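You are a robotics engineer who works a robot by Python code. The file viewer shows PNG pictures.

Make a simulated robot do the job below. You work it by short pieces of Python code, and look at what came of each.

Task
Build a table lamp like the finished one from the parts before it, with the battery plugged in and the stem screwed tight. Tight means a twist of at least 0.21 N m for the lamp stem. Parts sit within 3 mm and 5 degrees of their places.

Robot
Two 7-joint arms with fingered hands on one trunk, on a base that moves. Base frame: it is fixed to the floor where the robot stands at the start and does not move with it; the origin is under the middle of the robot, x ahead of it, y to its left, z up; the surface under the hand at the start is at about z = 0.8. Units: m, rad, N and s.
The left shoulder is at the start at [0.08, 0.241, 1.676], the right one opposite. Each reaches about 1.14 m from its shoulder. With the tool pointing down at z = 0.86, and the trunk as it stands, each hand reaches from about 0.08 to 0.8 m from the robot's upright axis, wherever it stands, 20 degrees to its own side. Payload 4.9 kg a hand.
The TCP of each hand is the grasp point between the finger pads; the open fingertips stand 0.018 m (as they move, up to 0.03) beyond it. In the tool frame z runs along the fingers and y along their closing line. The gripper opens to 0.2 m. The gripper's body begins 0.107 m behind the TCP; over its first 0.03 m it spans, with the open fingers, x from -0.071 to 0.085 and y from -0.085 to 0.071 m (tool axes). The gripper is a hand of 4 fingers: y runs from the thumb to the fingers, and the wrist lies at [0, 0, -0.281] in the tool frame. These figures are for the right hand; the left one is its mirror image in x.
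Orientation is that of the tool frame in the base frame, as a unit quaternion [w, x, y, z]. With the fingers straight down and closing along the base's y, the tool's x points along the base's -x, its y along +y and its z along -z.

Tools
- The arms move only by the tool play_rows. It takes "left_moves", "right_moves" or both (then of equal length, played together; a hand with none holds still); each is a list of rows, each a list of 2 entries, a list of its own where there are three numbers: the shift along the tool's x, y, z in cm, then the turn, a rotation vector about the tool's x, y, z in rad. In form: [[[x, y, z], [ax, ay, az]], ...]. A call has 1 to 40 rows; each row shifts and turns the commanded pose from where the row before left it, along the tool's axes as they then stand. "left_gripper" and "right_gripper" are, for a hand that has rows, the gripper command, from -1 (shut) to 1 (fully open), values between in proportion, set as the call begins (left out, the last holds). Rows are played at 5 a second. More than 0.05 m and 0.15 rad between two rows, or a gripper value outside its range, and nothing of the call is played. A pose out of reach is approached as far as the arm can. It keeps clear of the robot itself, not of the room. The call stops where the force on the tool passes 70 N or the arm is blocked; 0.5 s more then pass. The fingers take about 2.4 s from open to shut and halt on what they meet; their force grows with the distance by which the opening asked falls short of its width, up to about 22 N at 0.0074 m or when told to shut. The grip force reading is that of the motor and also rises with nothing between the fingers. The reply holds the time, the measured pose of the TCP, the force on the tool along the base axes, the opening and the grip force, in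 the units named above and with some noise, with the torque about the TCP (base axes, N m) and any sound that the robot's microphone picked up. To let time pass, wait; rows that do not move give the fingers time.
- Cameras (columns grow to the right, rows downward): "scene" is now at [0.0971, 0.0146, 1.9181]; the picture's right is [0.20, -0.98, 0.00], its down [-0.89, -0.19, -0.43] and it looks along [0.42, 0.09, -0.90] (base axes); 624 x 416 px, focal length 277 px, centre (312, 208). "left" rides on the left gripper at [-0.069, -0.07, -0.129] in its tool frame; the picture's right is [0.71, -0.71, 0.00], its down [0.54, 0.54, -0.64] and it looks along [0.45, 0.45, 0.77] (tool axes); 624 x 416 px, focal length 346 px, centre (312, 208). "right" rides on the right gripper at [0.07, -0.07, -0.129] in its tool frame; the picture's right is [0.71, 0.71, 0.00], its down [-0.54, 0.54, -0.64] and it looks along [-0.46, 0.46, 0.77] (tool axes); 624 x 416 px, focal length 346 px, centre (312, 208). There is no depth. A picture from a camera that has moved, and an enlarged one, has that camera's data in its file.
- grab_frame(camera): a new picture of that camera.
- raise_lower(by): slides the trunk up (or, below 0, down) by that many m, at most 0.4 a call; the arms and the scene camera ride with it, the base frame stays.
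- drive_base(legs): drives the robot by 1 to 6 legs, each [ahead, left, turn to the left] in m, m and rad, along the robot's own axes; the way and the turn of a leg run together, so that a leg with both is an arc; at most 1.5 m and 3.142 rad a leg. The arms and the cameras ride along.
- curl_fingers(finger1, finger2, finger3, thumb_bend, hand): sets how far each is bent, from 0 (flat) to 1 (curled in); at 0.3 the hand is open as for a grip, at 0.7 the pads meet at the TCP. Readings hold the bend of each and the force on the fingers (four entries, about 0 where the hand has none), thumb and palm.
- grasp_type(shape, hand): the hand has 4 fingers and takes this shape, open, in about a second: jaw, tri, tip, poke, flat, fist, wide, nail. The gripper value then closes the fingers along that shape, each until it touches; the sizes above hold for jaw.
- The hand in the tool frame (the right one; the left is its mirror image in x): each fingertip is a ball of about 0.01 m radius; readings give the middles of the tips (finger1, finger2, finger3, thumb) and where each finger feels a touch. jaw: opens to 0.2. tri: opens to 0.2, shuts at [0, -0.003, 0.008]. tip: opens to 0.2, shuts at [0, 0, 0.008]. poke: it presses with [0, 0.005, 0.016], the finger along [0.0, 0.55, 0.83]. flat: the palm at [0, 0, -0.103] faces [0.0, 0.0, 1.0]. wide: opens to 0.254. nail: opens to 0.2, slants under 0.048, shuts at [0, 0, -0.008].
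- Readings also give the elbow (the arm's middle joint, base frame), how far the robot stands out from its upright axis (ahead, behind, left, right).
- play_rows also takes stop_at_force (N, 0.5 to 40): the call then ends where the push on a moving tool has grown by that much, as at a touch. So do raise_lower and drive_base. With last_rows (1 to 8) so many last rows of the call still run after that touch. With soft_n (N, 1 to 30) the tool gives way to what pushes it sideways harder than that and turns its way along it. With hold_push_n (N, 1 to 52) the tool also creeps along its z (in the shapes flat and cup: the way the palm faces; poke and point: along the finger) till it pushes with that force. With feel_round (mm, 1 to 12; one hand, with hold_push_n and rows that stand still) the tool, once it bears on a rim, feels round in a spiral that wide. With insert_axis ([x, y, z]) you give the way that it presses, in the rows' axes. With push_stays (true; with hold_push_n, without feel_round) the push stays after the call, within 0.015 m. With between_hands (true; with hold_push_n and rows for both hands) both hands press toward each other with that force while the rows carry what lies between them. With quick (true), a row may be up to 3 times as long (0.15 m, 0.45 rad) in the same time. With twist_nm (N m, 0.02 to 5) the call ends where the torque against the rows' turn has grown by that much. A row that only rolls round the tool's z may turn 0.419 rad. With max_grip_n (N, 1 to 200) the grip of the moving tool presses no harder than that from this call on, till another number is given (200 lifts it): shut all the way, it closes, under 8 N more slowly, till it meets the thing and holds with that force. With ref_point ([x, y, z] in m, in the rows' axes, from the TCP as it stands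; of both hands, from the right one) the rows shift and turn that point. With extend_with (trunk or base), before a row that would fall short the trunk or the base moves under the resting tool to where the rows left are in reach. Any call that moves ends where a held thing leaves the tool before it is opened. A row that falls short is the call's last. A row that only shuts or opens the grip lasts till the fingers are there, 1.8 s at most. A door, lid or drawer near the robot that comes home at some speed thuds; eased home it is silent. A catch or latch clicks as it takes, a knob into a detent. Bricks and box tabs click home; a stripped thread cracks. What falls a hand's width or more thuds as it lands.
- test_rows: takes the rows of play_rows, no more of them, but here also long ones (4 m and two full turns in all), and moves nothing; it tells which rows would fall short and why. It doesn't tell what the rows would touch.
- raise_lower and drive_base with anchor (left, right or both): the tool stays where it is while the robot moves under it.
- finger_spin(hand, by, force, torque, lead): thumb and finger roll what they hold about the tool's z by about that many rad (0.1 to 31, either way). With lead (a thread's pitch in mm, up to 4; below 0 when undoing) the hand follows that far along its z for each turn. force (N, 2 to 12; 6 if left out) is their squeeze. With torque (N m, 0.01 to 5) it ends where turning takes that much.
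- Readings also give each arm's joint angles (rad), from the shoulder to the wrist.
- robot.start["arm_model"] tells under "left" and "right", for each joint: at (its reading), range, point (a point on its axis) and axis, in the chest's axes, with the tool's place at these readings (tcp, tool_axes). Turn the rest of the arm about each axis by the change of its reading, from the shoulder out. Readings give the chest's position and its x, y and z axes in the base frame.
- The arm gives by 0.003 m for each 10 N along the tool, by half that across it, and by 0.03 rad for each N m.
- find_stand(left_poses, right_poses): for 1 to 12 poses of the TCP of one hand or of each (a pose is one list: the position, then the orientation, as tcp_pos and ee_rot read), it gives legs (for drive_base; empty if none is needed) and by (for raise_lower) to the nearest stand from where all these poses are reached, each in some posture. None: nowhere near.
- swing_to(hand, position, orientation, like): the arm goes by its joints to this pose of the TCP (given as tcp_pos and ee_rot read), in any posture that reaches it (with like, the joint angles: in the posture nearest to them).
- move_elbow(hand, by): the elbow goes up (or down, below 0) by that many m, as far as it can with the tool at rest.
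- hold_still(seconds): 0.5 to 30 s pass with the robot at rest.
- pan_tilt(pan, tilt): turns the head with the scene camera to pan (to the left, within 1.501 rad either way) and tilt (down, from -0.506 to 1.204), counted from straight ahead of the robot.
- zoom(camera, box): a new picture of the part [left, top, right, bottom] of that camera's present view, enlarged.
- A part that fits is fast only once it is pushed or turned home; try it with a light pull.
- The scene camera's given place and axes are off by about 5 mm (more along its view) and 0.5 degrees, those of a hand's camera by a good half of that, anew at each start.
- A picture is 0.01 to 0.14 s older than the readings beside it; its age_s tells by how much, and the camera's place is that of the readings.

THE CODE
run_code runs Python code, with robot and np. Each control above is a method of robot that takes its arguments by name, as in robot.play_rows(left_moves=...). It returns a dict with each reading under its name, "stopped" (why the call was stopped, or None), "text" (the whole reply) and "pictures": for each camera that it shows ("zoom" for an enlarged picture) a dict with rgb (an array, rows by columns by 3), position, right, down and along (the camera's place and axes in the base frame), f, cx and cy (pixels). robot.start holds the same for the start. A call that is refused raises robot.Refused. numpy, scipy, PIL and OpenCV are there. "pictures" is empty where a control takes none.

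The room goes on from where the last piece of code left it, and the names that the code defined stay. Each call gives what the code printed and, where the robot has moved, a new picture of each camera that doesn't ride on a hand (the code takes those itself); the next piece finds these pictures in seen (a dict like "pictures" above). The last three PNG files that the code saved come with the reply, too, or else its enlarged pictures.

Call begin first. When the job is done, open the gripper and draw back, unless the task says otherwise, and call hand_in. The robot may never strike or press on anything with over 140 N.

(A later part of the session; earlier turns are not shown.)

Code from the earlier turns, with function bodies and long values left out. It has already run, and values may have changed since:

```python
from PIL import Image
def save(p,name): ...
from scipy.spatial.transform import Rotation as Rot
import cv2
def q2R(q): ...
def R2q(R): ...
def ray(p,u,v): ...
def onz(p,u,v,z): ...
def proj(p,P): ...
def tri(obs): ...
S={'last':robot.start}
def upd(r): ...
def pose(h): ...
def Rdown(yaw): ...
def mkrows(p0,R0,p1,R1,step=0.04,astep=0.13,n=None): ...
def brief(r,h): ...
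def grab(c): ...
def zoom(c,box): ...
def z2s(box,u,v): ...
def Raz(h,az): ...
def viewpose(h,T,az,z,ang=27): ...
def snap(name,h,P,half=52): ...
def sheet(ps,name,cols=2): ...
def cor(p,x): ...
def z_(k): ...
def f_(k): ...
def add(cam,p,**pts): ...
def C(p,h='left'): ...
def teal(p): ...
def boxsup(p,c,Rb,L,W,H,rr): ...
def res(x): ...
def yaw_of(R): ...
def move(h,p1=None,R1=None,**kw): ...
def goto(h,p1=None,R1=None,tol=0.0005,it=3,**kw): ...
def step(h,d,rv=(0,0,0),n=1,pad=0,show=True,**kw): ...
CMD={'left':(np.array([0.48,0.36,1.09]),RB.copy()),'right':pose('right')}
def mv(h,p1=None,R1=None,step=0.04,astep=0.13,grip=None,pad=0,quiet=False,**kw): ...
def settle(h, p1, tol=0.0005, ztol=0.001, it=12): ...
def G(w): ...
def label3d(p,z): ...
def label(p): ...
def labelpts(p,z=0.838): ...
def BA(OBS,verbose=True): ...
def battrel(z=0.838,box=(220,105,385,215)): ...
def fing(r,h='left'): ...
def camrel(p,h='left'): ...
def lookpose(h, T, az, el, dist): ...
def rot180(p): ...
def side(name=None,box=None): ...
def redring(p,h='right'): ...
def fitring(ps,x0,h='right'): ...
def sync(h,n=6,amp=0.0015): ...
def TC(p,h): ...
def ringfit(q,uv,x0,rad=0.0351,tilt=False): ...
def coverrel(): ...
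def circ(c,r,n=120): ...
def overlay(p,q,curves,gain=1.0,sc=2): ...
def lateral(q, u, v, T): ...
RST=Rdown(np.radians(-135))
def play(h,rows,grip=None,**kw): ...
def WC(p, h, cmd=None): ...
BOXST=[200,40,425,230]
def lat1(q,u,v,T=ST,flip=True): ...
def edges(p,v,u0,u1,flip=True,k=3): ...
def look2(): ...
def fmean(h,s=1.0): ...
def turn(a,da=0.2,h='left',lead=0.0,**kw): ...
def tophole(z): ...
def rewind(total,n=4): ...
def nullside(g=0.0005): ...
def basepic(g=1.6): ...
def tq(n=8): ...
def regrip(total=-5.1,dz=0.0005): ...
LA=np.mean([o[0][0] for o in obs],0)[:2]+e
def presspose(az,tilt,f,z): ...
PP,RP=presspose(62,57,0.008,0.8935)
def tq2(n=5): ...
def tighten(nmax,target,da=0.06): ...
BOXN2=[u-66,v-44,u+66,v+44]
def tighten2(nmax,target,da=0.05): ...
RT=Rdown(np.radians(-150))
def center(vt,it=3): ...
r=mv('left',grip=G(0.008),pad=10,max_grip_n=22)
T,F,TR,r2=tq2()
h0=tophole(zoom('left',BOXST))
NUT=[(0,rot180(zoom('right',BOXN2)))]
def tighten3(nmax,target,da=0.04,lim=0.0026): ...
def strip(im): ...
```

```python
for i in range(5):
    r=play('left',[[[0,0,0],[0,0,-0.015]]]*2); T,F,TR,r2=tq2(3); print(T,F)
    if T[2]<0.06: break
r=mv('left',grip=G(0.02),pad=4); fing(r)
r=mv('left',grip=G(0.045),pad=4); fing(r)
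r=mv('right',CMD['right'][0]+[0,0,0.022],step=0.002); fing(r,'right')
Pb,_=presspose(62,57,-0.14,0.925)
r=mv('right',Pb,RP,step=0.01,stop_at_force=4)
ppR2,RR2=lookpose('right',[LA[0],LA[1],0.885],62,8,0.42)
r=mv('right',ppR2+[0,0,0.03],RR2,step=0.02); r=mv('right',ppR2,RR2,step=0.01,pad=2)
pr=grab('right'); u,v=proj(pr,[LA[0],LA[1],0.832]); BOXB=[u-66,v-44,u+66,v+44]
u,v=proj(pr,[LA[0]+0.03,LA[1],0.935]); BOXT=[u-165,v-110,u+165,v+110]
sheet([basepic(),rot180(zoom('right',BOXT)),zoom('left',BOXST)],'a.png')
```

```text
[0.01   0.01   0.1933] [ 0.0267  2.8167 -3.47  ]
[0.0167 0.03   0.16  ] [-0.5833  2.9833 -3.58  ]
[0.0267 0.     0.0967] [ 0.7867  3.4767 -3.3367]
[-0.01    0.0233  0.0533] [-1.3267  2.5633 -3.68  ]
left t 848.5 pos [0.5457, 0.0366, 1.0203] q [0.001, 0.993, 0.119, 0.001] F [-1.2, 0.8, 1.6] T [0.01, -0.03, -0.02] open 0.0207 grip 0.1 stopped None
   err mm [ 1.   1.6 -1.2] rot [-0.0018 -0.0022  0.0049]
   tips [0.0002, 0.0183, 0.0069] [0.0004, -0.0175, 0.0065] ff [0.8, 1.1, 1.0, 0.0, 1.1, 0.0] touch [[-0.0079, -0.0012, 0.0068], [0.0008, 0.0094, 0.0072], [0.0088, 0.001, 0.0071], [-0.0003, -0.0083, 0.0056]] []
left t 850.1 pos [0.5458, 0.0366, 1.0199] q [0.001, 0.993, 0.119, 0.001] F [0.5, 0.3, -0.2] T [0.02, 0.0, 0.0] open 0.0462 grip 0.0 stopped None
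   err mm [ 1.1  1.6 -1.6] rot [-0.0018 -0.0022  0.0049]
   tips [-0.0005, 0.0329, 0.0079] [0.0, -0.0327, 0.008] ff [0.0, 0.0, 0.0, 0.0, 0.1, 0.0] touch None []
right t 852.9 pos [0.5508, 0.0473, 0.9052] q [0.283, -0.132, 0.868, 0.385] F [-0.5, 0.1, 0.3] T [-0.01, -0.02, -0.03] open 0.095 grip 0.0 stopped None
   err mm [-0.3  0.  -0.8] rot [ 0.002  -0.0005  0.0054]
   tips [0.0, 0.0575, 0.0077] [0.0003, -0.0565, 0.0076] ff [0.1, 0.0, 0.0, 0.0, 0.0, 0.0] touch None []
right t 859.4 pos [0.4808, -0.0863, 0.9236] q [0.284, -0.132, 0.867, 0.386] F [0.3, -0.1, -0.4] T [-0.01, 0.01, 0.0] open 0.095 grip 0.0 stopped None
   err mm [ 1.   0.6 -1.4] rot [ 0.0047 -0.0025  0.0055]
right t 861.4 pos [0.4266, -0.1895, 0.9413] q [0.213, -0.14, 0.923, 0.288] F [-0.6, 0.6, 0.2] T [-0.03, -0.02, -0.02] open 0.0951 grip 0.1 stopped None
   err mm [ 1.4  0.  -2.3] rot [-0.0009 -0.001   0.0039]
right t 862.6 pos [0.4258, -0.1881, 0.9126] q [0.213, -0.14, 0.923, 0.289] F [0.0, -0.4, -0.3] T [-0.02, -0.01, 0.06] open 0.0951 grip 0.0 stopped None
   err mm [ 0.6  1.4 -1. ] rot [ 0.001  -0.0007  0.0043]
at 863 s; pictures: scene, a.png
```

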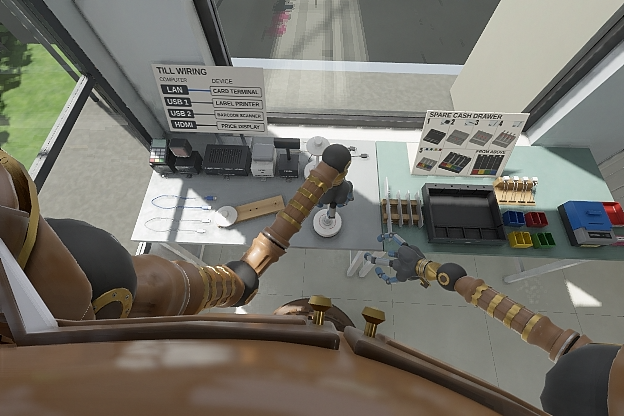

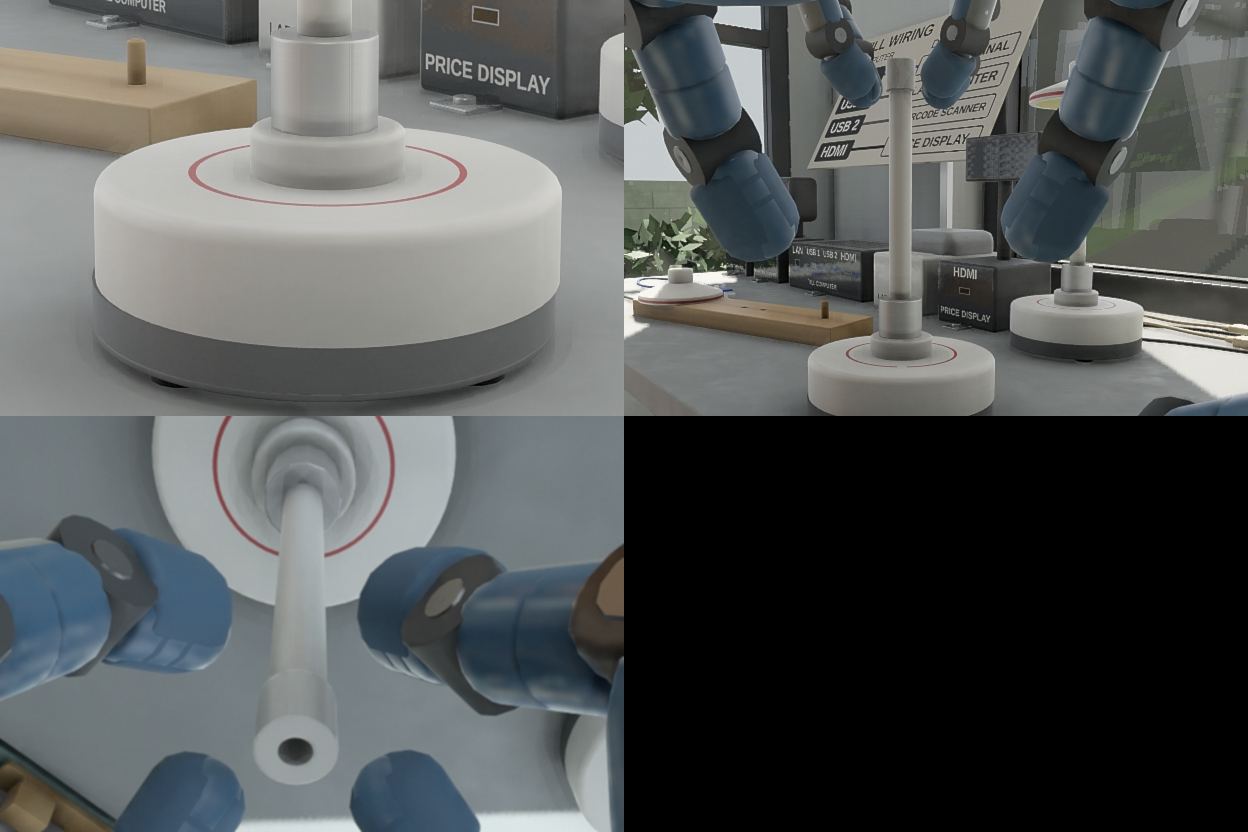

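```python
center(334)
r=mv('left',grip=G(0.008),pad=10,max_grip_n=20); fing(r); fmean('left')
p=CMD['left'][0].copy()
r=mv('left',p+[0,0,0.007],step=0.001,pad=2); fing(r); f=fmean('left'); h1=tophole(zoom('left',BOXST)); print(h1)
ims=[basepic()]
if abs(h1[1]-334)<12 and f[2]<-2:
    r=mv('left',p+[-0.003,-0.002,0.007],Rot.from_euler('z',0.59).as_matrix()@CMD['left'][1],astep=0.04,pad=2); fing(r); T,F,TR,r2=tq2(3); print(T,F)
    ims.append(basepic())
sheet(ims,'a.png')
```

```text
hole (np.float64(295.72623828647926), np.float64(335.3206157965194))
left t 866.3 pos [0.5468, 0.0354, 1.018] q [0.001, 0.993, 0.119, 0.0] F [-1.2, 0.1, 0.2] T [0.03, 0.01, -0.01] open 0.0203 grip 16.6 stopped None
   err mm [ 2.1  0.4 -3.5] rot [-0.002  -0.0002  0.0049]
   tips [-0.0003, 0.0157, 0.0059] [-0.0004, -0.0162, 0.007] ff [11.9, 10.5, 12.0, 0.0, 10.4, 0.1] touch [[-0.0083, 0.0002, 0.0066], [0.0008, 0.0084, 0.0066], [0.0087, -0.0004, 0.006], [-0.0003, -0.0092, 0.0056]] []
   meanF [-1.48 -0.64  0.27] T [0.01, 0.02, 0.02]
left t 869.8 pos [0.5436, 0.0364, 1.0297] q [0.001, 0.993, 0.119, 0.0] F [-0.7, 0.0, -8.9] T [-0.01, 0.03, 0.03] open 0.0203 grip 20.0 stopped None
   err mm [-1.1  1.4  1.2] rot [-0.002  -0.0002  0.0049]
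   tips [0.0006, 0.0162, 0.0045] [-0.0004, -0.0162, 0.007] ff [14.7, 13.4, 16.9, 0.1, 13.6, 0.1] touch [[-0.0072, -0.0011, 0.0065], [0.002, 0.0094, 0.0052], [0.0093, -0.0006, 0.0062], [0.0006, -0.0089, 0.0066]] []
   meanF [ 0.05 -0.14 -8.99] T [0.0, 0.02, -0.01]
(np.float64(298.49341238471675), np.float64(338.52371541501975))
left t 875.1 pos [0.5426, 0.0342, 1.0294] q [-0.002, 0.915, 0.404, 0.0] F [-0.1, -0.7, -8.8] T [-0.01, 0.02, 0.0] open 0.0203 grip 19.8 stopped None
   err mm [0.9 1.2 0.9] rot [0.0037 0.0016 0.008 ]
   tips [0.0, 0.0158, 0.0062] [-0.0004, -0.0162, 0.007] ff [14.2, 13.5, 16.7, 0.0, 13.3, 0.0] touch [[-0.0079, -0.0007, 0.0063], [0.0017, 0.0091, 0.0057], [0.0088, -0.0004, 0.0061], [0.0004, -0.0091, 0.0055]] []
[-0.0367 -0.0033  0.0033] [-0.0933  0.     -9.0033]
at 877 s; pictures: scene, a.png
```

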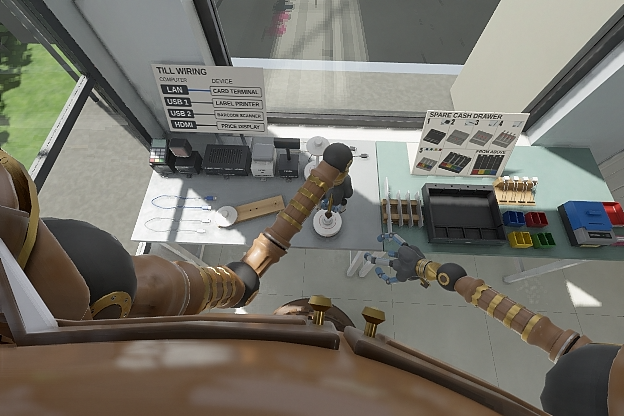

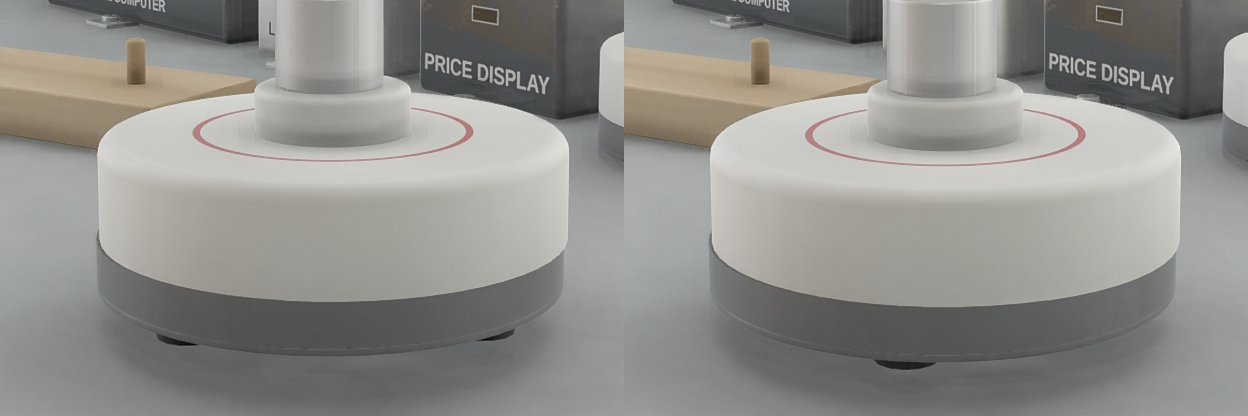

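```python
r=mv('left',CMD['left'][0]-[0,0,0.016],step=0.0008,stop_at_force=8); fing(r); f=fmean('left')
if f[2]<-3:
    r=mv('left',CMD['left'][0]-[0,0,0.002],step=0.0005,pad=2); f=fmean('left')
r=mv('left',grip=G(0.022),pad=4); r=mv('left',grip=G(0.05),pad=4); fing(r)
zz=zoom('left',BOXST); print(tophole(zz))
r=mv('left',CMD['left'][0]+[0,0,0.07],step=0.015)
sheet([basepic(),zz],'a.png')
SH=np.array([0.4886,0.4623,0.846])+0.0095*np.array([-0.6,0.8,0])
r=mv('left',[0.50,0.25,1.09],RST,grip=G(0.12)); 
r=mv('left',[SH[0],SH[1],0.96],RST,step=0.025); print(r['left_joint angles'])
sync('left',6)
SV=[]
for y in [-135,-45]:
    r=mv('left',[SH[0],SH[1],0.92],Rdown(np.radians(y)),step=0.015,pad=2)
    SV.append(WC(zoom('left',[172,10,452,197]),'left'))
sheet(SV,'b.png')
```

```text
left t 881.4 pos [0.5436, 0.0336, 1.0198] q [-0.002, 0.915, 0.404, 0.0] F [0.3, 0.7, -6.3] T [-0.04, 0.0, 0.02] open 0.02 grip 20.1 stopped stopped in row 19 (left hand): the force on the tool changed by as much as was asked; the commanded pose now lies on the row's line, as far along as the tool got
   err mm [1.9 0.6 7.3] rot [0.0037 0.0016 0.008 ]
   tips [0.0003, 0.0163, 0.0062] [-0.0006, -0.0154, 0.0056] ff [14.0, 14.3, 17.8, 0.1, 13.7, 0.1] touch [[-0.0082, -0.0002, 0.0061], [0.0018, 0.0096, 0.0064], [0.0092, 0.0013, 0.0062], [-0.0007, -0.0088, 0.0058]] []
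   meanF [ 0.41  0.5  -7.14] T [0.0, 0.01, 0.0]
left t 883.8 pos [0.5427, 0.0344, 1.0184] q [-0.001, 0.915, 0.403, 0.0] F [0.7, 2.2, -2.0] T [-0.01, -0.01, 0.03] open 0.0201 grip 20.1 stopped None
   err mm [1.  1.4 0.6] rot [0.0018 0.0008 0.0061]
   meanF [ 0.96  1.32 -1.83] T [0.03, -0.03, 0.02]
left t 887.6 pos [0.5429, 0.0329, 1.0206] q [-0.001, 0.915, 0.404, 0.0] F [2.1, 0.9, -0.1] T [0.0, 0.02, 0.03] open 0.0208 grip 0.1 stopped None
   err mm [ 1.2 -0.1  2.8] rot [0.0018 0.0008 0.008 ]
left t 889.3 pos [0.5425, 0.0327, 1.0205] q [-0.001, 0.915, 0.403, 0.0] F [0.4, 0.4, 0.1] T [-0.06, 0.0, 0.01] open 0.0511 grip 0.1 stopped None
   err mm [ 0.8 -0.3  2.7] rot [0.0018 0.0008 0.0061]
   tips [0.0004, 0.0354, 0.0081] [0.0003, -0.0353, 0.0077] ff [0.1, 0.0, 0.0, 0.0, 0.1, 0.0] touch None []
(np.float64(300.98837209302326), np.float64(343.35225718194255))
left t 890.7 pos [0.5417, 0.0332, 1.0855] q [-0.001, 0.915, 0.403, 0.002] F [-1.4, -0.1, 0.1] T [-0.02, -0.02, -0.02] open 0.0511 grip 0.1 stopped None
   err mm [ 0.   0.2 -2.3] rot [ 0.0034 -0.0029  0.0061]
left t 892.5 pos [0.4983, 0.2486, 1.089] q [0.002, 0.923, 0.385, 0.0] F [0.9, -0.4, -0.3] T [0.01, 0.0, -0.03] open 0.1192 grip 0.0 stopped None
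   err mm [-1.7 -1.4 -1. ] rot [-0.0037 -0.0015  0.005 ]
left t 895.7 pos [0.4814, 0.4692, 0.9576] q [0.002, 0.923, 0.385, 0.0] F [-0.7, -0.5, -0.2] T [0.01, -0.02, 0.02] open 0.1192 grip 0.1 stopped None
   err mm [-1.5 -0.7 -2.4] rot [-0.0037 -0.0015  0.005 ]
[0.269, 0.01, 0.258, 1.663, 0.002, -1.672, -1.307]
sync left [-0.4333  0.3667 -2.2   ] sd [0.7272 0.5821 0.7211] [-0.0037 -0.0015  0.005 ]
left t 899.9 pos [0.484, 0.4707, 0.922] q [-0.003, 0.925, 0.38, -0.001] F [0.3, -0.1, 0.3] T [0.02, -0.03, -0.02] open 0.1192 grip 0.1 stopped None
   err mm [1.1 0.8 2. ] rot [ 0.0048  0.0041 -0.0058]
left t 903.0 pos [0.484, 0.468, 0.9207] q [-0.005, 0.385, 0.923, 0.0] F [-1.0, 0.3, 0.2] T [-0.02, 0.05, 0.0] open 0.1192 grip 0.1 stopped None
   err mm [ 1.1 -1.9  0.7] rot [ 0.0038  0.0092 -0.005 ]
at 903 s; pictures: scene, a.png, b.png
```

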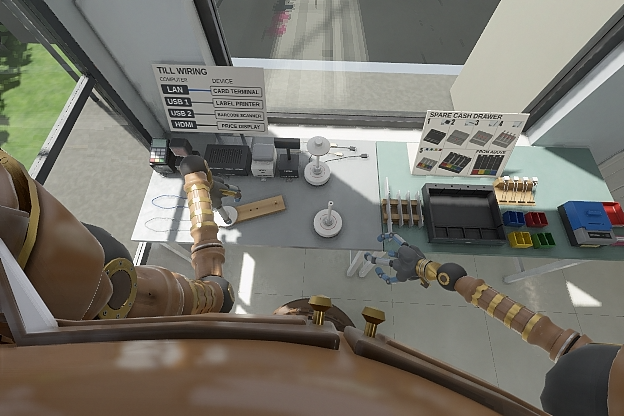

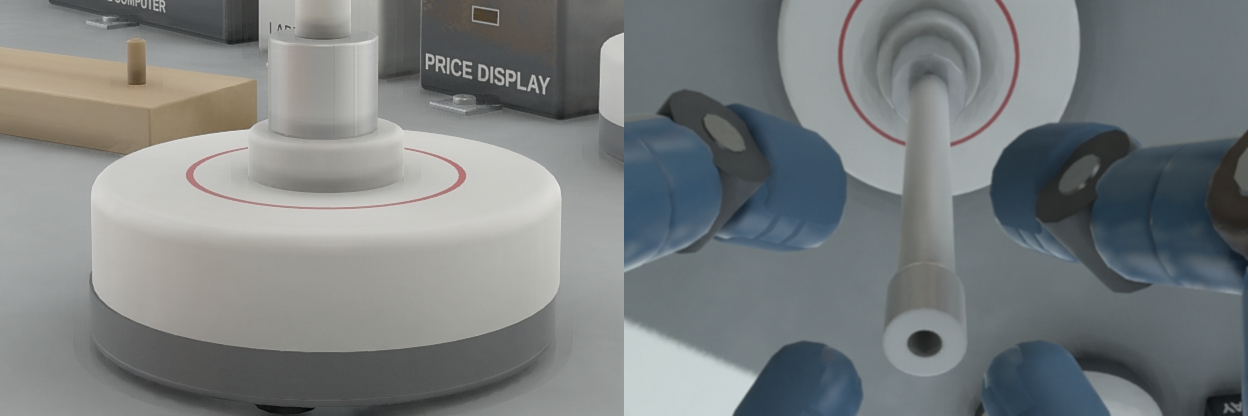

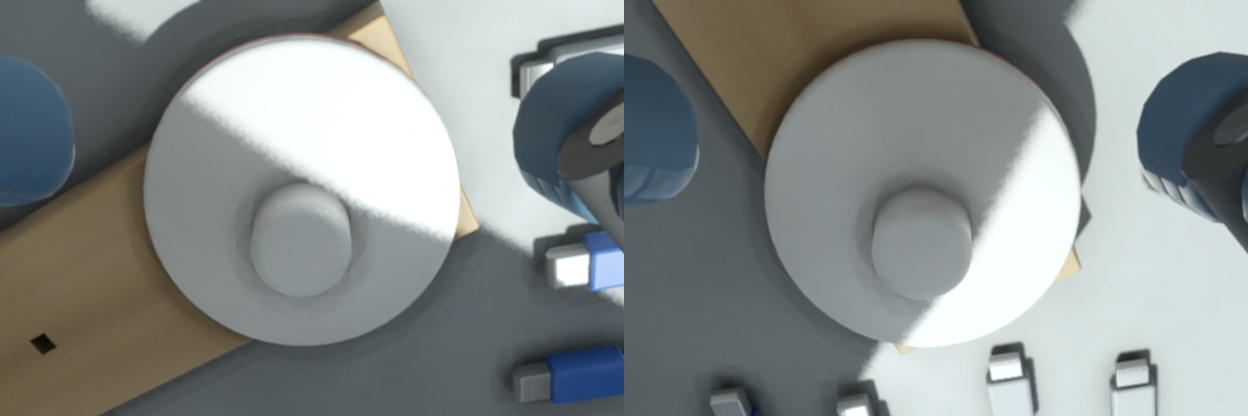

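```python
kt,e=tri([(SV[0],301.5,251.5),(SV[1],298.5,254.5)]); print(kt,e)
q=SV[0]; print('knob dia',99/q['f']*((kt-q['position'])@q['along']))
r=mv('right',grip=1,pad=8)
pr=grab('right')
u,v=proj(pr,[kt[0],kt[1],0.835]); zsh=zoom('right',[u-39,v-26,u+39,v+26])
u,v=proj(pr,[0.7905,0.1332,1.04]); zfl=zoom('right',[u-48,v-32,u+48,v+32])
sheet([rot180(zsh),rot180(zfl)],'a.png')
```

```text
[0.4836 0.47   0.8512] [0.001, 0.001]
knob dia 0.027758159780962157
right t 906.2 pos [0.4258, -0.1876, 0.9128] q [0.213, -0.141, 0.923, 0.289] F [-0.5, -0.2, 0.0] T [0.0, -0.03, -0.01] open 0.1998 grip 0.0 stopped None
   err mm [ 0.6  1.9 -0.8] rot [ 0.0006 -0.0013  0.0061]
at 906 s; pictures: scene, a.png
```

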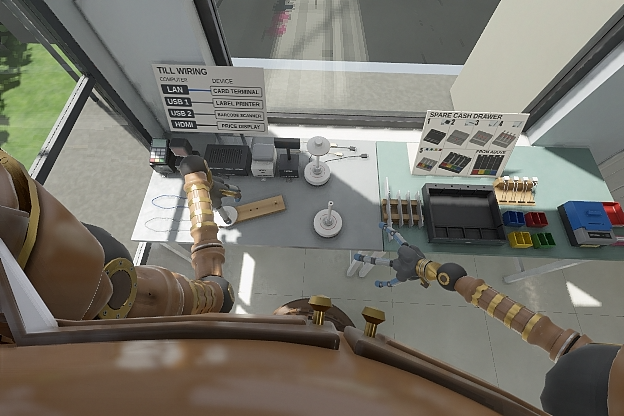

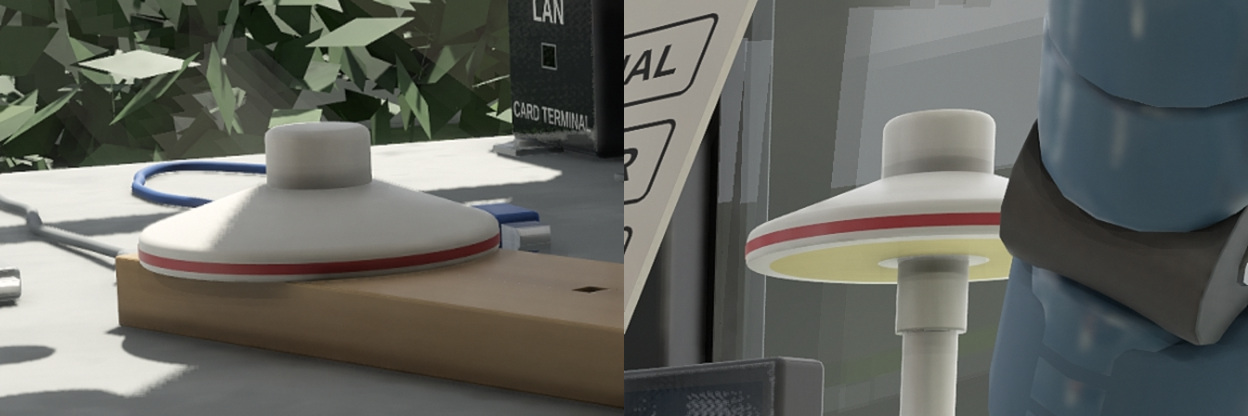

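```python
q=SV[0]; ub=np.array([np.cos(np.radians(120.5)),np.sin(np.radians(120.5)),0]); nb=np.array([ub[1],-ub[0],0])
for uv in [(478,229),(383,13),(0,232),(110,415),(42,343)]:
    P=onz(q,*uv,0.8196)-kt; print(uv,'along',P@ub,'lat',P@nb)
q=SV[1]
for uv in [(1080-624,270),(903-624,353)]:
    P=onz(q,*uv,0.8196)-kt; print(uv,'along',P@ub,'lat',P@nb)
print('rim dia',np.linalg.norm(onz(SV[0],145,190,0.825)-onz(SV[0],459,190,0.825)))
r=mv('left',[kt[0],kt[1],0.96],None,step=0.02)
r=upd(robot.grasp_type(shape='tri',hand='left')); print(r['left_fingertips'])
r=mv('left',grip=G(0.12),pad=6); print(r['left_fingertips'])
r=mv('left',grip=G(0.095),pad=4); print(r['left_fingertips'])
save(grab('left'),'l.png')
```

```text
(478, 229) along 0.04416210219290142 lat 0.03336965645548286
(383, 13) along 0.045278099752156756 lat -0.03639494024657903
(0, 232) along -0.0884637612516254 lat -0.04132094331910227
(110, 415) along -0.10578102297314637 lat 0.034225370329532906
(42, 343) along -0.10582926272157106 lat -0.0030898216414314704
(456, 270) along 0.044173467208375713 lat -0.032797498735546306
(279, 353) along 0.0430888998221139 lat 0.034856472121111676
rim dia 0.09415943891133435
left t 907.2 pos [0.4823, 0.4689, 0.9611] q [-0.002, 0.385, 0.923, 0.001] F [-0.4, -1.1, 0.7] T [0.02, -0.03, 0.01] open 0.1192 grip 0.1 stopped None
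   err mm [-1.3 -1.1  1.1] rot [ 0.0034  0.0029 -0.005 ]
[[-0.1088, 0.0006, 0.008], [-0.0001, 0.109, 0.0083], [0.1093, 0.0003, 0.0089], [0.0006, -0.109, 0.0093]]
left t 911.8 pos [0.4824, 0.469, 0.961] q [-0.003, 0.385, 0.923, 0.0] F [0.8, -0.3, 0.4] T [0.03, 0.01, -0.01] open 0.1192 grip 0.0 stopped None
   err mm [-1.2 -1.   1. ] rot [ 0.0023  0.0055 -0.005 ]
[[-0.0687, 0.0005, 0.0084], [-0.0003, 0.069, 0.0084], [0.0695, 0.0006, 0.0079], [0.0003, -0.0693, 0.0083]]
left t 913.6 pos [0.4824, 0.469, 0.961] q [-0.003, 0.385, 0.923, 0.0] F [-0.1, 0.9, -0.6] T [0.0, -0.01, 0.01] open 0.0942 grip 0.0 stopped None
   err mm [-1.2 -1.   1. ] rot [ 0.0023  0.0055 -0.005 ]
[[-0.0567, -0.001, 0.0077], [-0.0005, 0.057, 0.0086], [0.0579, 0.0001, 0.0074], [-0.0007, -0.0569, 0.0088]]
at 914 s; pictures: scene, l.png
```

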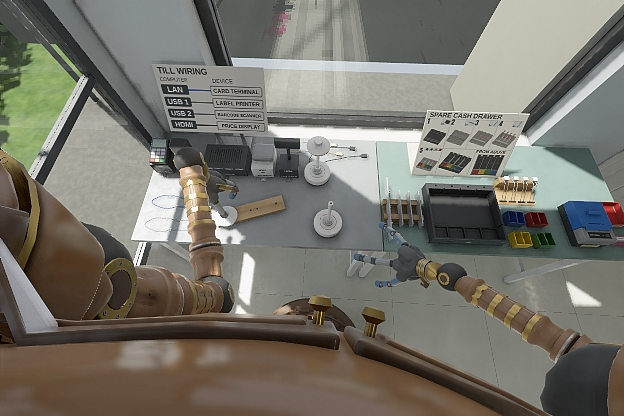

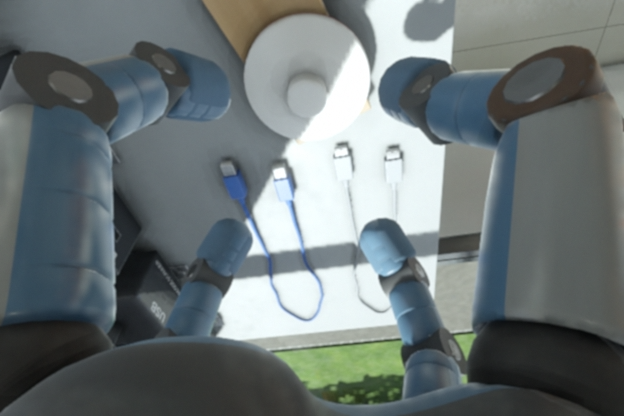

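```python
r=upd(robot.grasp_type(shape='jaw',hand='left'))
r=mv('left',[kt[0],kt[1],0.93],RST,grip=G(0.037),pad=4)
sync('left',6)
r=mv('left',[kt[0],kt[1],0.878],RST,step=0.01,pad=2)
zk=zoom('left',BOXST); qk=WC(zk,'left')
im=overlay(zk,qk,[(circ(kt,0.0125,40),(255,0,0)),(circ([kt[0],kt[1],0.8255],0.047,80),(0,200,0))]); Image.fromarray(im).save('a.png')
```

```text
left t 918.2 pos [0.4838, 0.4694, 0.9315] q [-0.003, 0.924, 0.383, -0.002] F [-0.7, -0.1, 1.2] T [0.02, -0.01, -0.01] open 0.0364 grip 0.1 stopped None
   err mm [ 0.2 -0.6  1.5] rot [0.004  0.006  0.0005]
sync left [-0.1464 -0.6558  0.05  ] sd [0.5209 0.8145 0.9743] [0.0043 0.0054 0.0005]
left t 923.4 pos [0.4852, 0.4716, 0.8783] q [0.001, 0.923, 0.384, 0.001] F [-0.3, -0.3, 0.2] T [0.02, 0.01, 0.01] open 0.0366 grip 0.0 stopped None
   err mm [1.6 1.6 0.3] rot [-0.0011 -0.0026  0.0031]
at 923 s; pictures: scene, a.png
```

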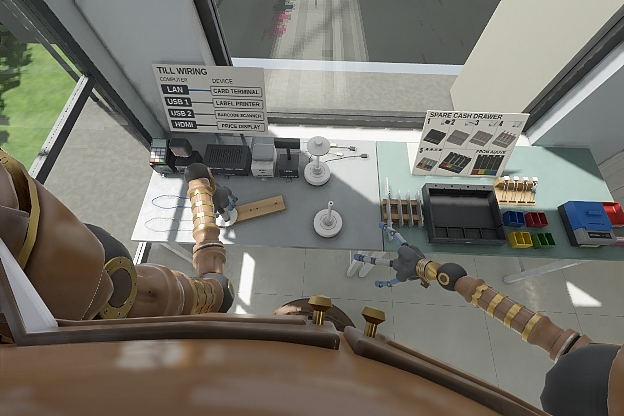

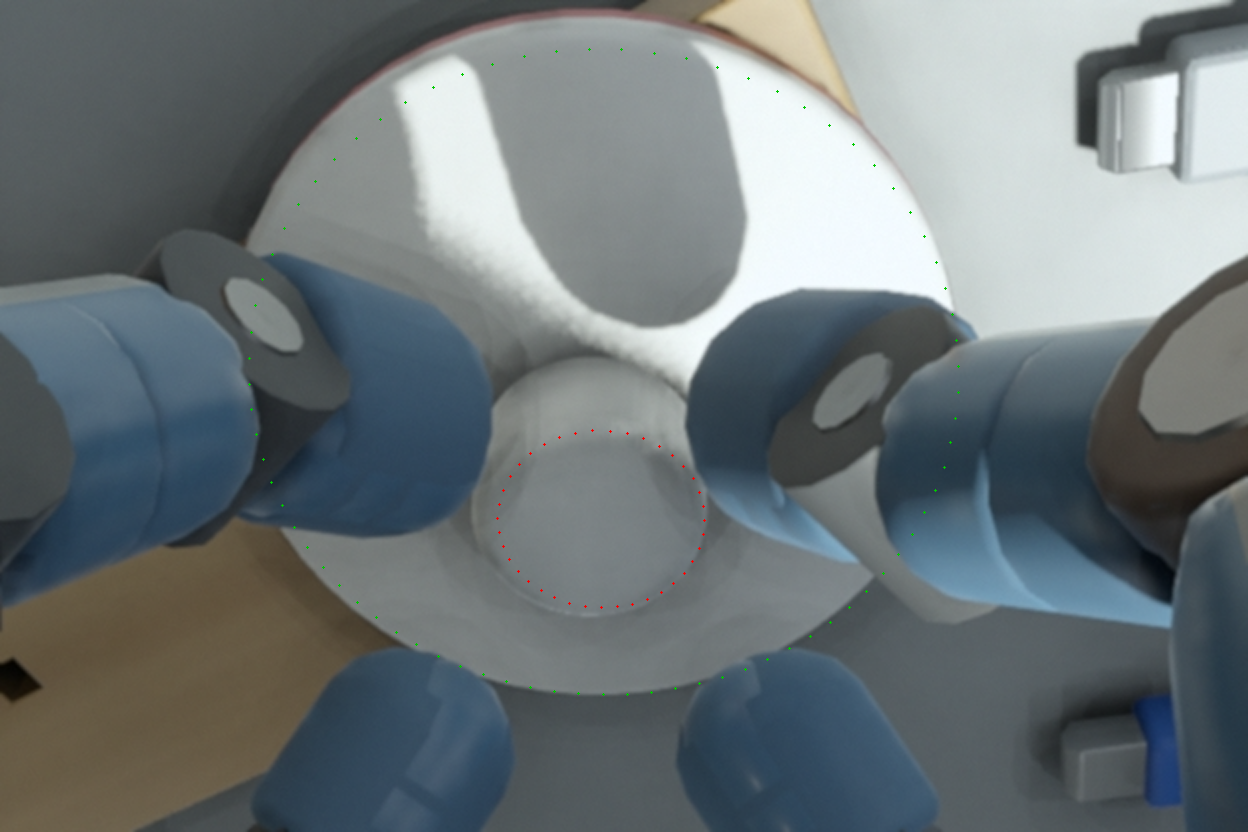

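```python
p=np.array([kt[0]-0.0004,kt[1]-0.0012,0.864])
r=mv('left',p,RST,step=0.004,stop_at_force=2.5)
r=mv('left',[p[0],p[1],0.850],RST,step=0.0008,stop_at_force=3); fing(r); fmean('left')
r=mv('left',grip=G(0.024),pad=8,max_grip_n=6); fing(r); print(r['left_fingertips']); fmean('left')
ims=[zoom('left',BOXST)]
pg=CMD['left'][0].copy()
r=mv('left',pg+[0,0,0.005],step=0.001,pad=2,stop_at_force=5); fing(r); fmean('left')
ims.append(zoom('left',BOXST))
u,v=proj(pr,[kt[0],kt[1],0.845]); BOXSH=[u-39,v-26,u+39,v+26]; ims.append(rot180(zoom('right',BOXSH)))
sheet(ims,'a.png')
```

```text
left t 924.6 pos [0.4833, 0.4676, 0.8639] q [0.001, 0.923, 0.384, 0.001] F [0.8, 0.6, 0.0] T [-0.03, 0.02, -0.04] open 0.0366 grip 0.1 stopped None
   err mm [ 0.1 -1.2 -0.1] rot [-0.0011 -0.0026  0.0031]
left t 928.1 pos [0.4842, 0.4703, 0.8568] q [0.001, 0.923, 0.384, 0.002] F [0.6, -0.3, 2.4] T [0.08, -0.06, 0.0] open 0.0364 grip 0.0 stopped stopped in row 15 (left hand): the force on the tool changed by as much as was asked; the commanded pose now lies on the row's line, as far along as the tool got
   err mm [1.  1.5 6.8] rot [-0.0003 -0.0045  0.0031]
   tips [0.0002, 0.0285, 0.0085] [0.0007, -0.0277, 0.0077] ff [0.0, 0.1, 2.2, 0.1, 0.1, 0.0] touch [None, None, [0.0264, -0.0017, 0.019], None] []
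   meanF [-0.22  0.37  2.43] T [0.04, -0.02, 0.02]
left t 931.7 pos [0.4837, 0.4706, 0.8575] q [0.001, 0.923, 0.384, 0.002] F [-0.4, 0.6, 4.3] T [-0.04, 0.04, -0.01] open 0.0265 grip 6.6 stopped None
   err mm [0.5 1.8 0.7] rot [-0.0003 -0.0045  0.0031]
   tips [0.0, 0.0211, 0.0067] [0.0002, -0.0214, 0.0083] ff [9.0, 3.3, 4.9, 0.1, 5.3, 0.1] touch [[-0.0178, -0.0002, 0.0147], [0.0006, 0.0128, 0.0067], [0.019, -0.0013, 0.0151], [0.001, -0.0155, 0.0078]] []
[[-0.0209, 0.0004, 0.0072], [0.0, 0.0211, 0.0067], [0.0232, -0.0004, 0.0069], [0.0002, -0.0214, 0.0083]]
   meanF [-0.17  0.38  4.69] T [-0.04, 0.05, -0.02]
left t 934.4 pos [0.4844, 0.4678, 0.8596] q [0.001, 0.923, 0.384, 0.001] F [-0.7, 0.0, -0.8] T [0.02, -0.01, 0.0] open 0.0269 grip 5.9 stopped None
   err mm [ 1.2 -1.  -2.2] rot [-0.0011 -0.0026  0.0031]
   tips [0.0, 0.0211, 0.0067] [0.0002, -0.0214, 0.0083] ff [3.3, 3.9, 3.8, 0.1, 6.6, 0.0] touch [[-0.0162, 0.0, 0.0119], [0.0017, 0.0126, 0.0072], [0.0173, -0.0015, 0.013], [0.0, -0.0165, 0.009]] []
   meanF [-0.33  0.79 -0.64] T [0.04, -0.01, -0.03]
at 935 s; pictures: scene, a.png
```

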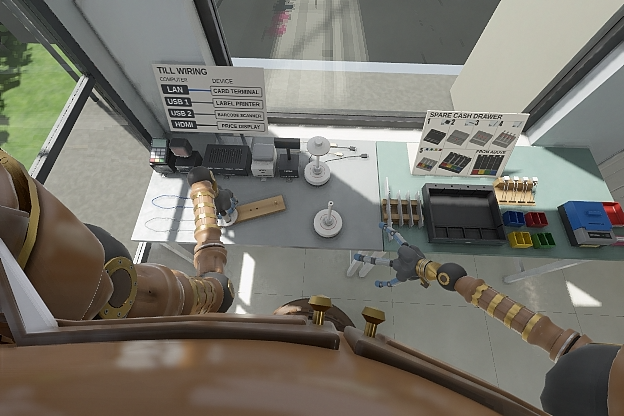

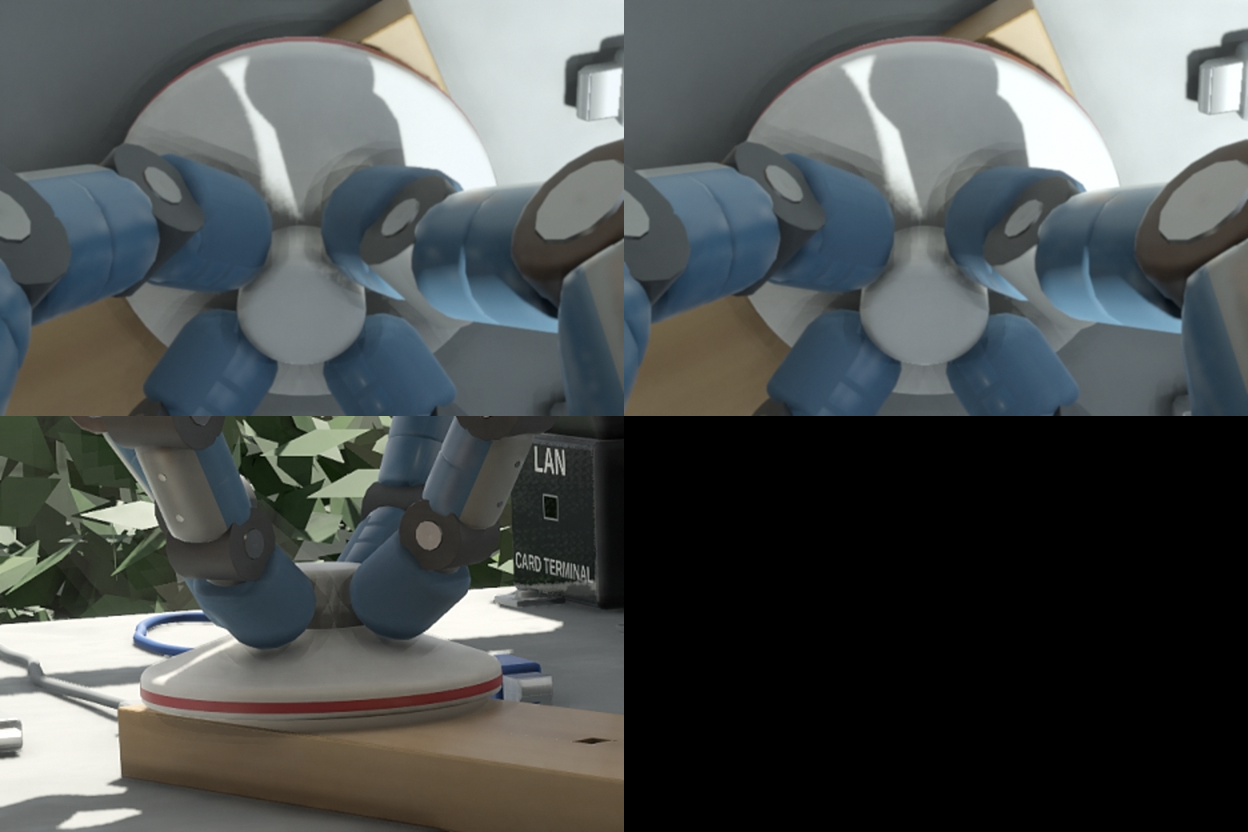

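```python
r=mv('left',pg+[0,0,0.03],step=0.002,pad=2,stop_at_force=5); fing(r); fmean('left')
ims=[zoom('left',BOXST)]
u,v=proj(pr,[kt[0],kt[1],0.855]); ims.append(rot180(zoom('right',[u-39,v-26,u+39,v+26])))
REFS=zoom('left',[200,0,425,150]); ims.append(REFS)
sheet(ims,'a.png')
```

```text
left t 938.6 pos [0.484, 0.468, 0.8839] q [0.001, 0.923, 0.384, 0.001] F [0.0, -0.1, -0.3] T [0.05, -0.04, 0.0] open 0.0271 grip 5.5 stopped None
   err mm [ 0.8 -0.8 -2.9] rot [-0.0011 -0.0026  0.0031]
   tips [0.0, 0.0211, 0.0067] [0.0002, -0.0214, 0.0083] ff [4.7, 4.3, 5.2, 0.0, 5.5, 0.0] touch [[-0.0173, -0.0008, 0.0141], [0.0006, 0.0131, 0.0075], [0.0184, -0.001, 0.0141], [0.0003, -0.0148, 0.0082]] []
   meanF [-0.11 -0.09 -0.68] T [0.0, -0.02, -0.01]
at 940 s; pictures: scene, a.png
```

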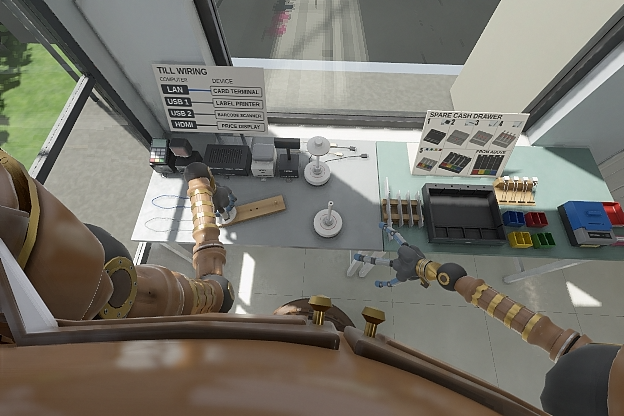

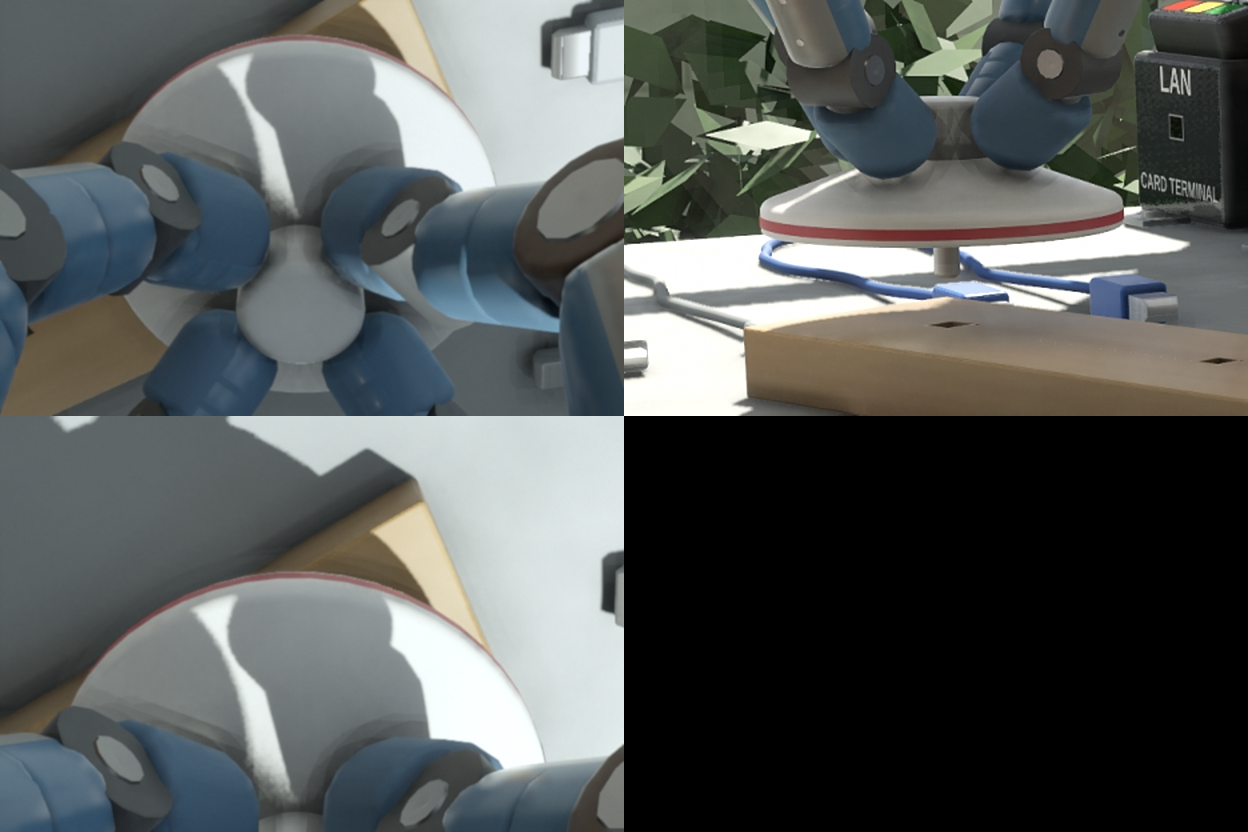

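```python
LA=np.array([0.543,0.0335])
r=mv('left',[pg[0],pg[1],1.11],step=0.012); fing(r)
pA,RA=lookpose('right',[LA[0],LA[1],1.03],55,5,0.42); print(pA)
r=mv('right',pA,RA,step=0.02,pad=2)
r=mv('left',[LA[0],LA[1],1.11],RST,step=0.012); fing(r); print(r['left_joint angles'])
sync('left',4)
r=mv('left',[LA[0],LA[1],1.083],RST,step=0.003,stop_at_force=2,pad=2); fing(r)
def pegview():
    p=grab('right'); u,v=proj(p,[LA[0],LA[1],1.03]); return zoom('right',[u-52,v-35,u+52,v+35])
zA=pegview(); sheet([rot180(zA),zoom('left',BOXST)],'a.png')
pB,RB_=lookpose('right',[LA[0],LA[1],1.03],118,5,0.40); print(pB)
pM,RM=lookpose('right',[LA[0],LA[1],1.03],87,5,0.42)
print(robot.test_rows(right_moves=mkrows(*CMD['right'],pM,RM)+mkrows(pM,RM,pB,RB_))['text']); print(S['last']['right_joint angles'])
print('sign',onz(seen['scene'],412,172,0.8))
```

```text
left t 949.1 pos [0.4817, 0.4698, 1.1058] q [0.001, 0.923, 0.384, 0.001] F [0.1, 0.3, -0.6] T [0.01, -0.01, 0.01] open 0.0271 grip 6.0 stopped None
   err mm [-1.5  1.  -4.2] rot [-0.0011 -0.0026  0.0031]
   tips [0.0, 0.0211, 0.0067] [0.0002, -0.0214, 0.0083] ff [3.3, 4.6, 4.3, 0.0, 5.9, 0.1] touch [[-0.0168, 0.001, 0.0141], [0.0011, 0.0136, 0.0071], [0.0186, -0.0007, 0.0115], [0.0016, -0.0148, 0.0072]] []
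[ 0.3954 -0.1773  1.0452]
  !! ['right hand out of reach, approached as far as the arm can: row 7 (row 7: joint 1, 3 at its end (1 is at the shoulder); short by 0.02 m and 0.017 rad)']
right t 950.9 pos [0.4035, -0.1797, 1.0263] q [0.236, -0.092, 0.921, 0.294] F [-0.6, -0.1, -0.1] T [0.04, -0.01, 0.02] open 0.1998 grip 0.0 stopped fell short
   err mm [  8.1  -2.4 -18.9] rot [-0.0061  0.0121  0.0273]
left t 959.4 pos [0.5419, 0.033, 1.1073] q [0.001, 0.923, 0.384, 0.001] F [-0.1, -0.9, -1.2] T [0.04, -0.01, -0.04] open 0.0273 grip 5.7 stopped None
   err mm [-1.1 -0.5 -2.7] rot [-0.0011 -0.0026  0.0031]
   tips [0.0, 0.0211, 0.0067] [0.0002, -0.0214, 0.0083] ff [3.1, 5.0, 3.6, 0.0, 5.8, 0.1] touch [[-0.0166, -0.0002, 0.012], [0.0006, 0.013, 0.0065], [0.0174, -0.0013, 0.0116], [0.0012, -0.0147, 0.0086]] []
[-1.363, 1.26, 2.014, 1.857, -1.121, -1.258, -1.421]
sync left [-0.725 -0.525 -1.65 ] sd [0.5673 0.5761 0.4272] [-0.0011 -0.0026  0.0031]
left t 964.0 pos [0.5427, 0.0328, 1.0835] q [0.0, 0.925, 0.38, 0.001] F [0.0, -0.6, -0.9] T [0.01, 0.02, 0.02] open 0.0274 grip 6.3 stopped None
   err mm [-0.3 -0.7  0.5] rot [ 0.0008 -0.0018 -0.0058]
   tips [0.0, 0.0211, 0.0067] [0.0002, -0.0214, 0.0083] ff [3.0, 5.3, 3.6, 0.0, 6.4, 0.1] touch [[-0.0162, -0.0004, 0.0128], [0.0015, 0.0131, 0.0055], [0.0183, -0.0013, 0.0122], [0.0011, -0.0148, 0.0081]] []
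[ 0.6545 -0.1761  1.0434]
every row is in reach
right fingertips at the last pose, as now bent (base frame): [[0.61, -0.254, 0.985], [0.558, -0.158, 1.093], [0.694, -0.084, 1.094], [0.747, -0.182, 0.985]]
[1.868, 0.96, -2.562, 2.063, 0.869, -0.503, -1.295]
sign [ 0.9038 -0.3088  0.8   ]
at 964 s; pictures: scene, a.png
```

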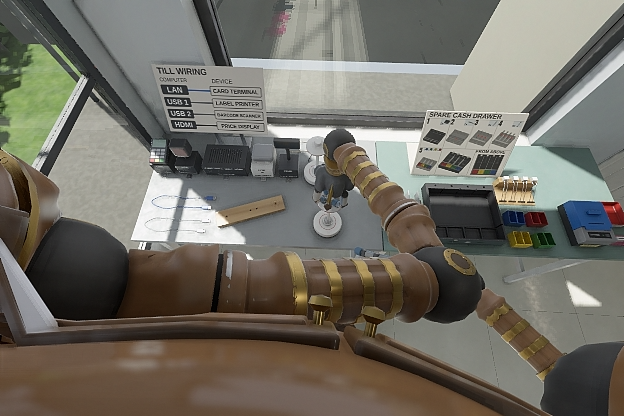

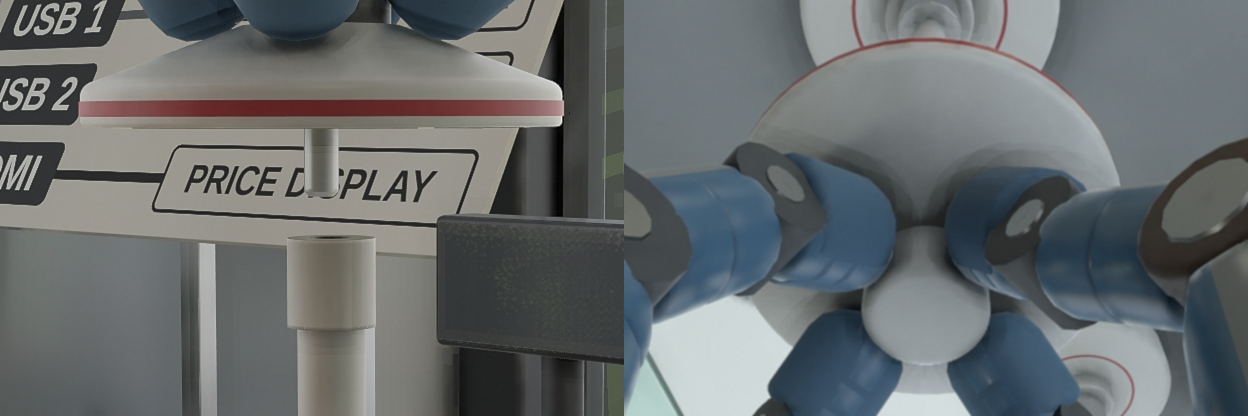

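```python
r=mv('right',pM,RM,step=0.02,astep=0.08)
if not r['stopped']: r=mv('right',pB,RB_,step=0.02,astep=0.08,pad=2)
print(r['right_joint angles'],r['right_elbow'],r['left_elbow']); brief(r,'left')
zB=pegview(); sheet([rot180(zB),rot180(grab('right'))],'a.png')
```

```text
right t 965.9 pos [0.5283, -0.2206, 1.0474] q [0.156, -0.332, 0.862, 0.351] F [0.2, -0.3, 1.0] T [-0.03, 0.01, 0.01] open 0.1998 grip 0.1 stopped None
   err mm [-1.2  2.9  2.2] rot [ 0.0027 -0.0005  0.0021]
right t 968.2 pos [0.655, -0.1768, 1.0459] q [0.059, -0.549, 0.743, 0.378] F [0.2, -0.2, 0.2] T [0.0, -0.03, 0.03] open 0.1998 grip 0.0 stopped None
   err mm [ 0.5 -0.7  2.5] rot [ 0.0018 -0.0037 -0.0031]
[0.702, 1.042, -1.819, 0.96, 2.059, -1.283, -2.763] [0.3965, -0.4578, 1.4519] [0.2007, -0.155, 1.5171]
left t 968.2 pos [0.5424, 0.0328, 1.0833] q [0.0, 0.925, 0.38, 0.001] F [-0.1, 0.8, 0.0] T [-0.01, -0.02, 0.04] open 0.0274 grip 6.2 stopped None
at 968 s; pictures: scene, a.png
```

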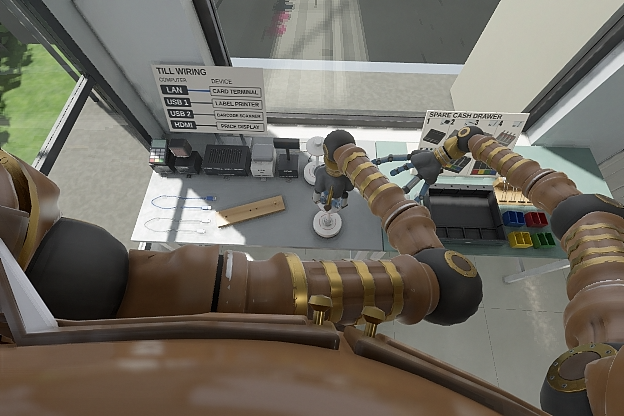

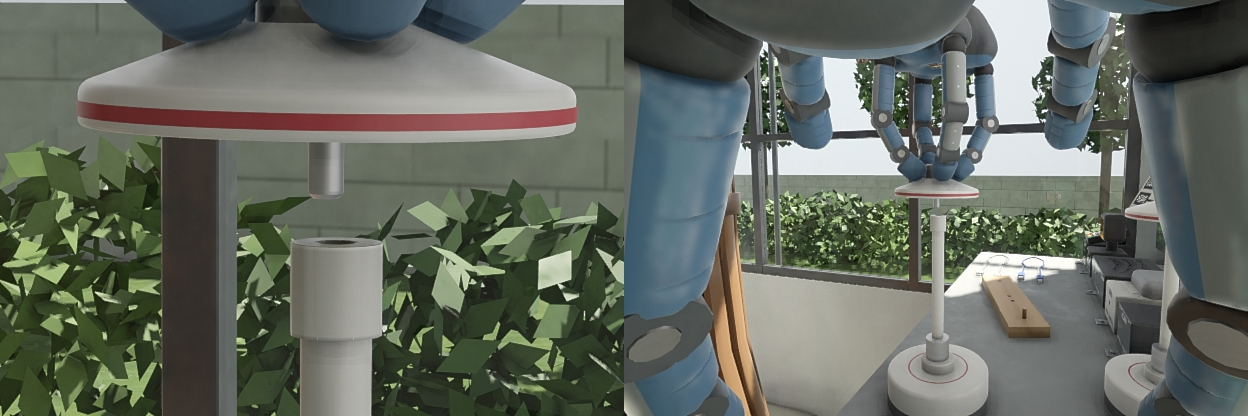

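```python
p=CMD['left'][0]+[0.0020,0.0003,0]
r=mv('left',p,step=0.001,pad=3)
r=mv('left',p-[0,0,0.006],step=0.001,stop_at_force=1.5,pad=3); fing(r)
zB=pegview(); sheet([rot180(zB),zoom('left',[222,0,402,120])],'a.png')
```

```text
left t 969.4 pos [0.5437, 0.0333, 1.0829] q [0.0, 0.925, 0.38, 0.001] F [-0.6, 0.9, -1.4] T [-0.02, 0.01, 0.01] open 0.0274 grip 6.6 stopped None
   err mm [-1.3 -0.5 -0.1] rot [ 0.0008 -0.0018 -0.0058]
left t 971.6 pos [0.5449, 0.0334, 1.0775] q [0.0, 0.925, 0.38, 0.001] F [0.5, 0.4, -0.5] T [-0.02, 0.0, -0.02] open 0.0274 grip 5.9 stopped None
   err mm [-0.1 -0.4  0.5] rot [ 0.0008 -0.0018 -0.0058]
   tips [0.0, 0.0211, 0.0067] [0.0002, -0.0214, 0.0083] ff [2.8, 5.0, 3.4, 0.0, 6.2, 0.1] touch [[-0.0158, -0.0004, 0.0122], [0.0008, 0.0135, 0.007], [0.0175, -0.0009, 0.012], [0.0012, -0.015, 0.0087]] []
at 972 s; pictures: scene, a.png
```

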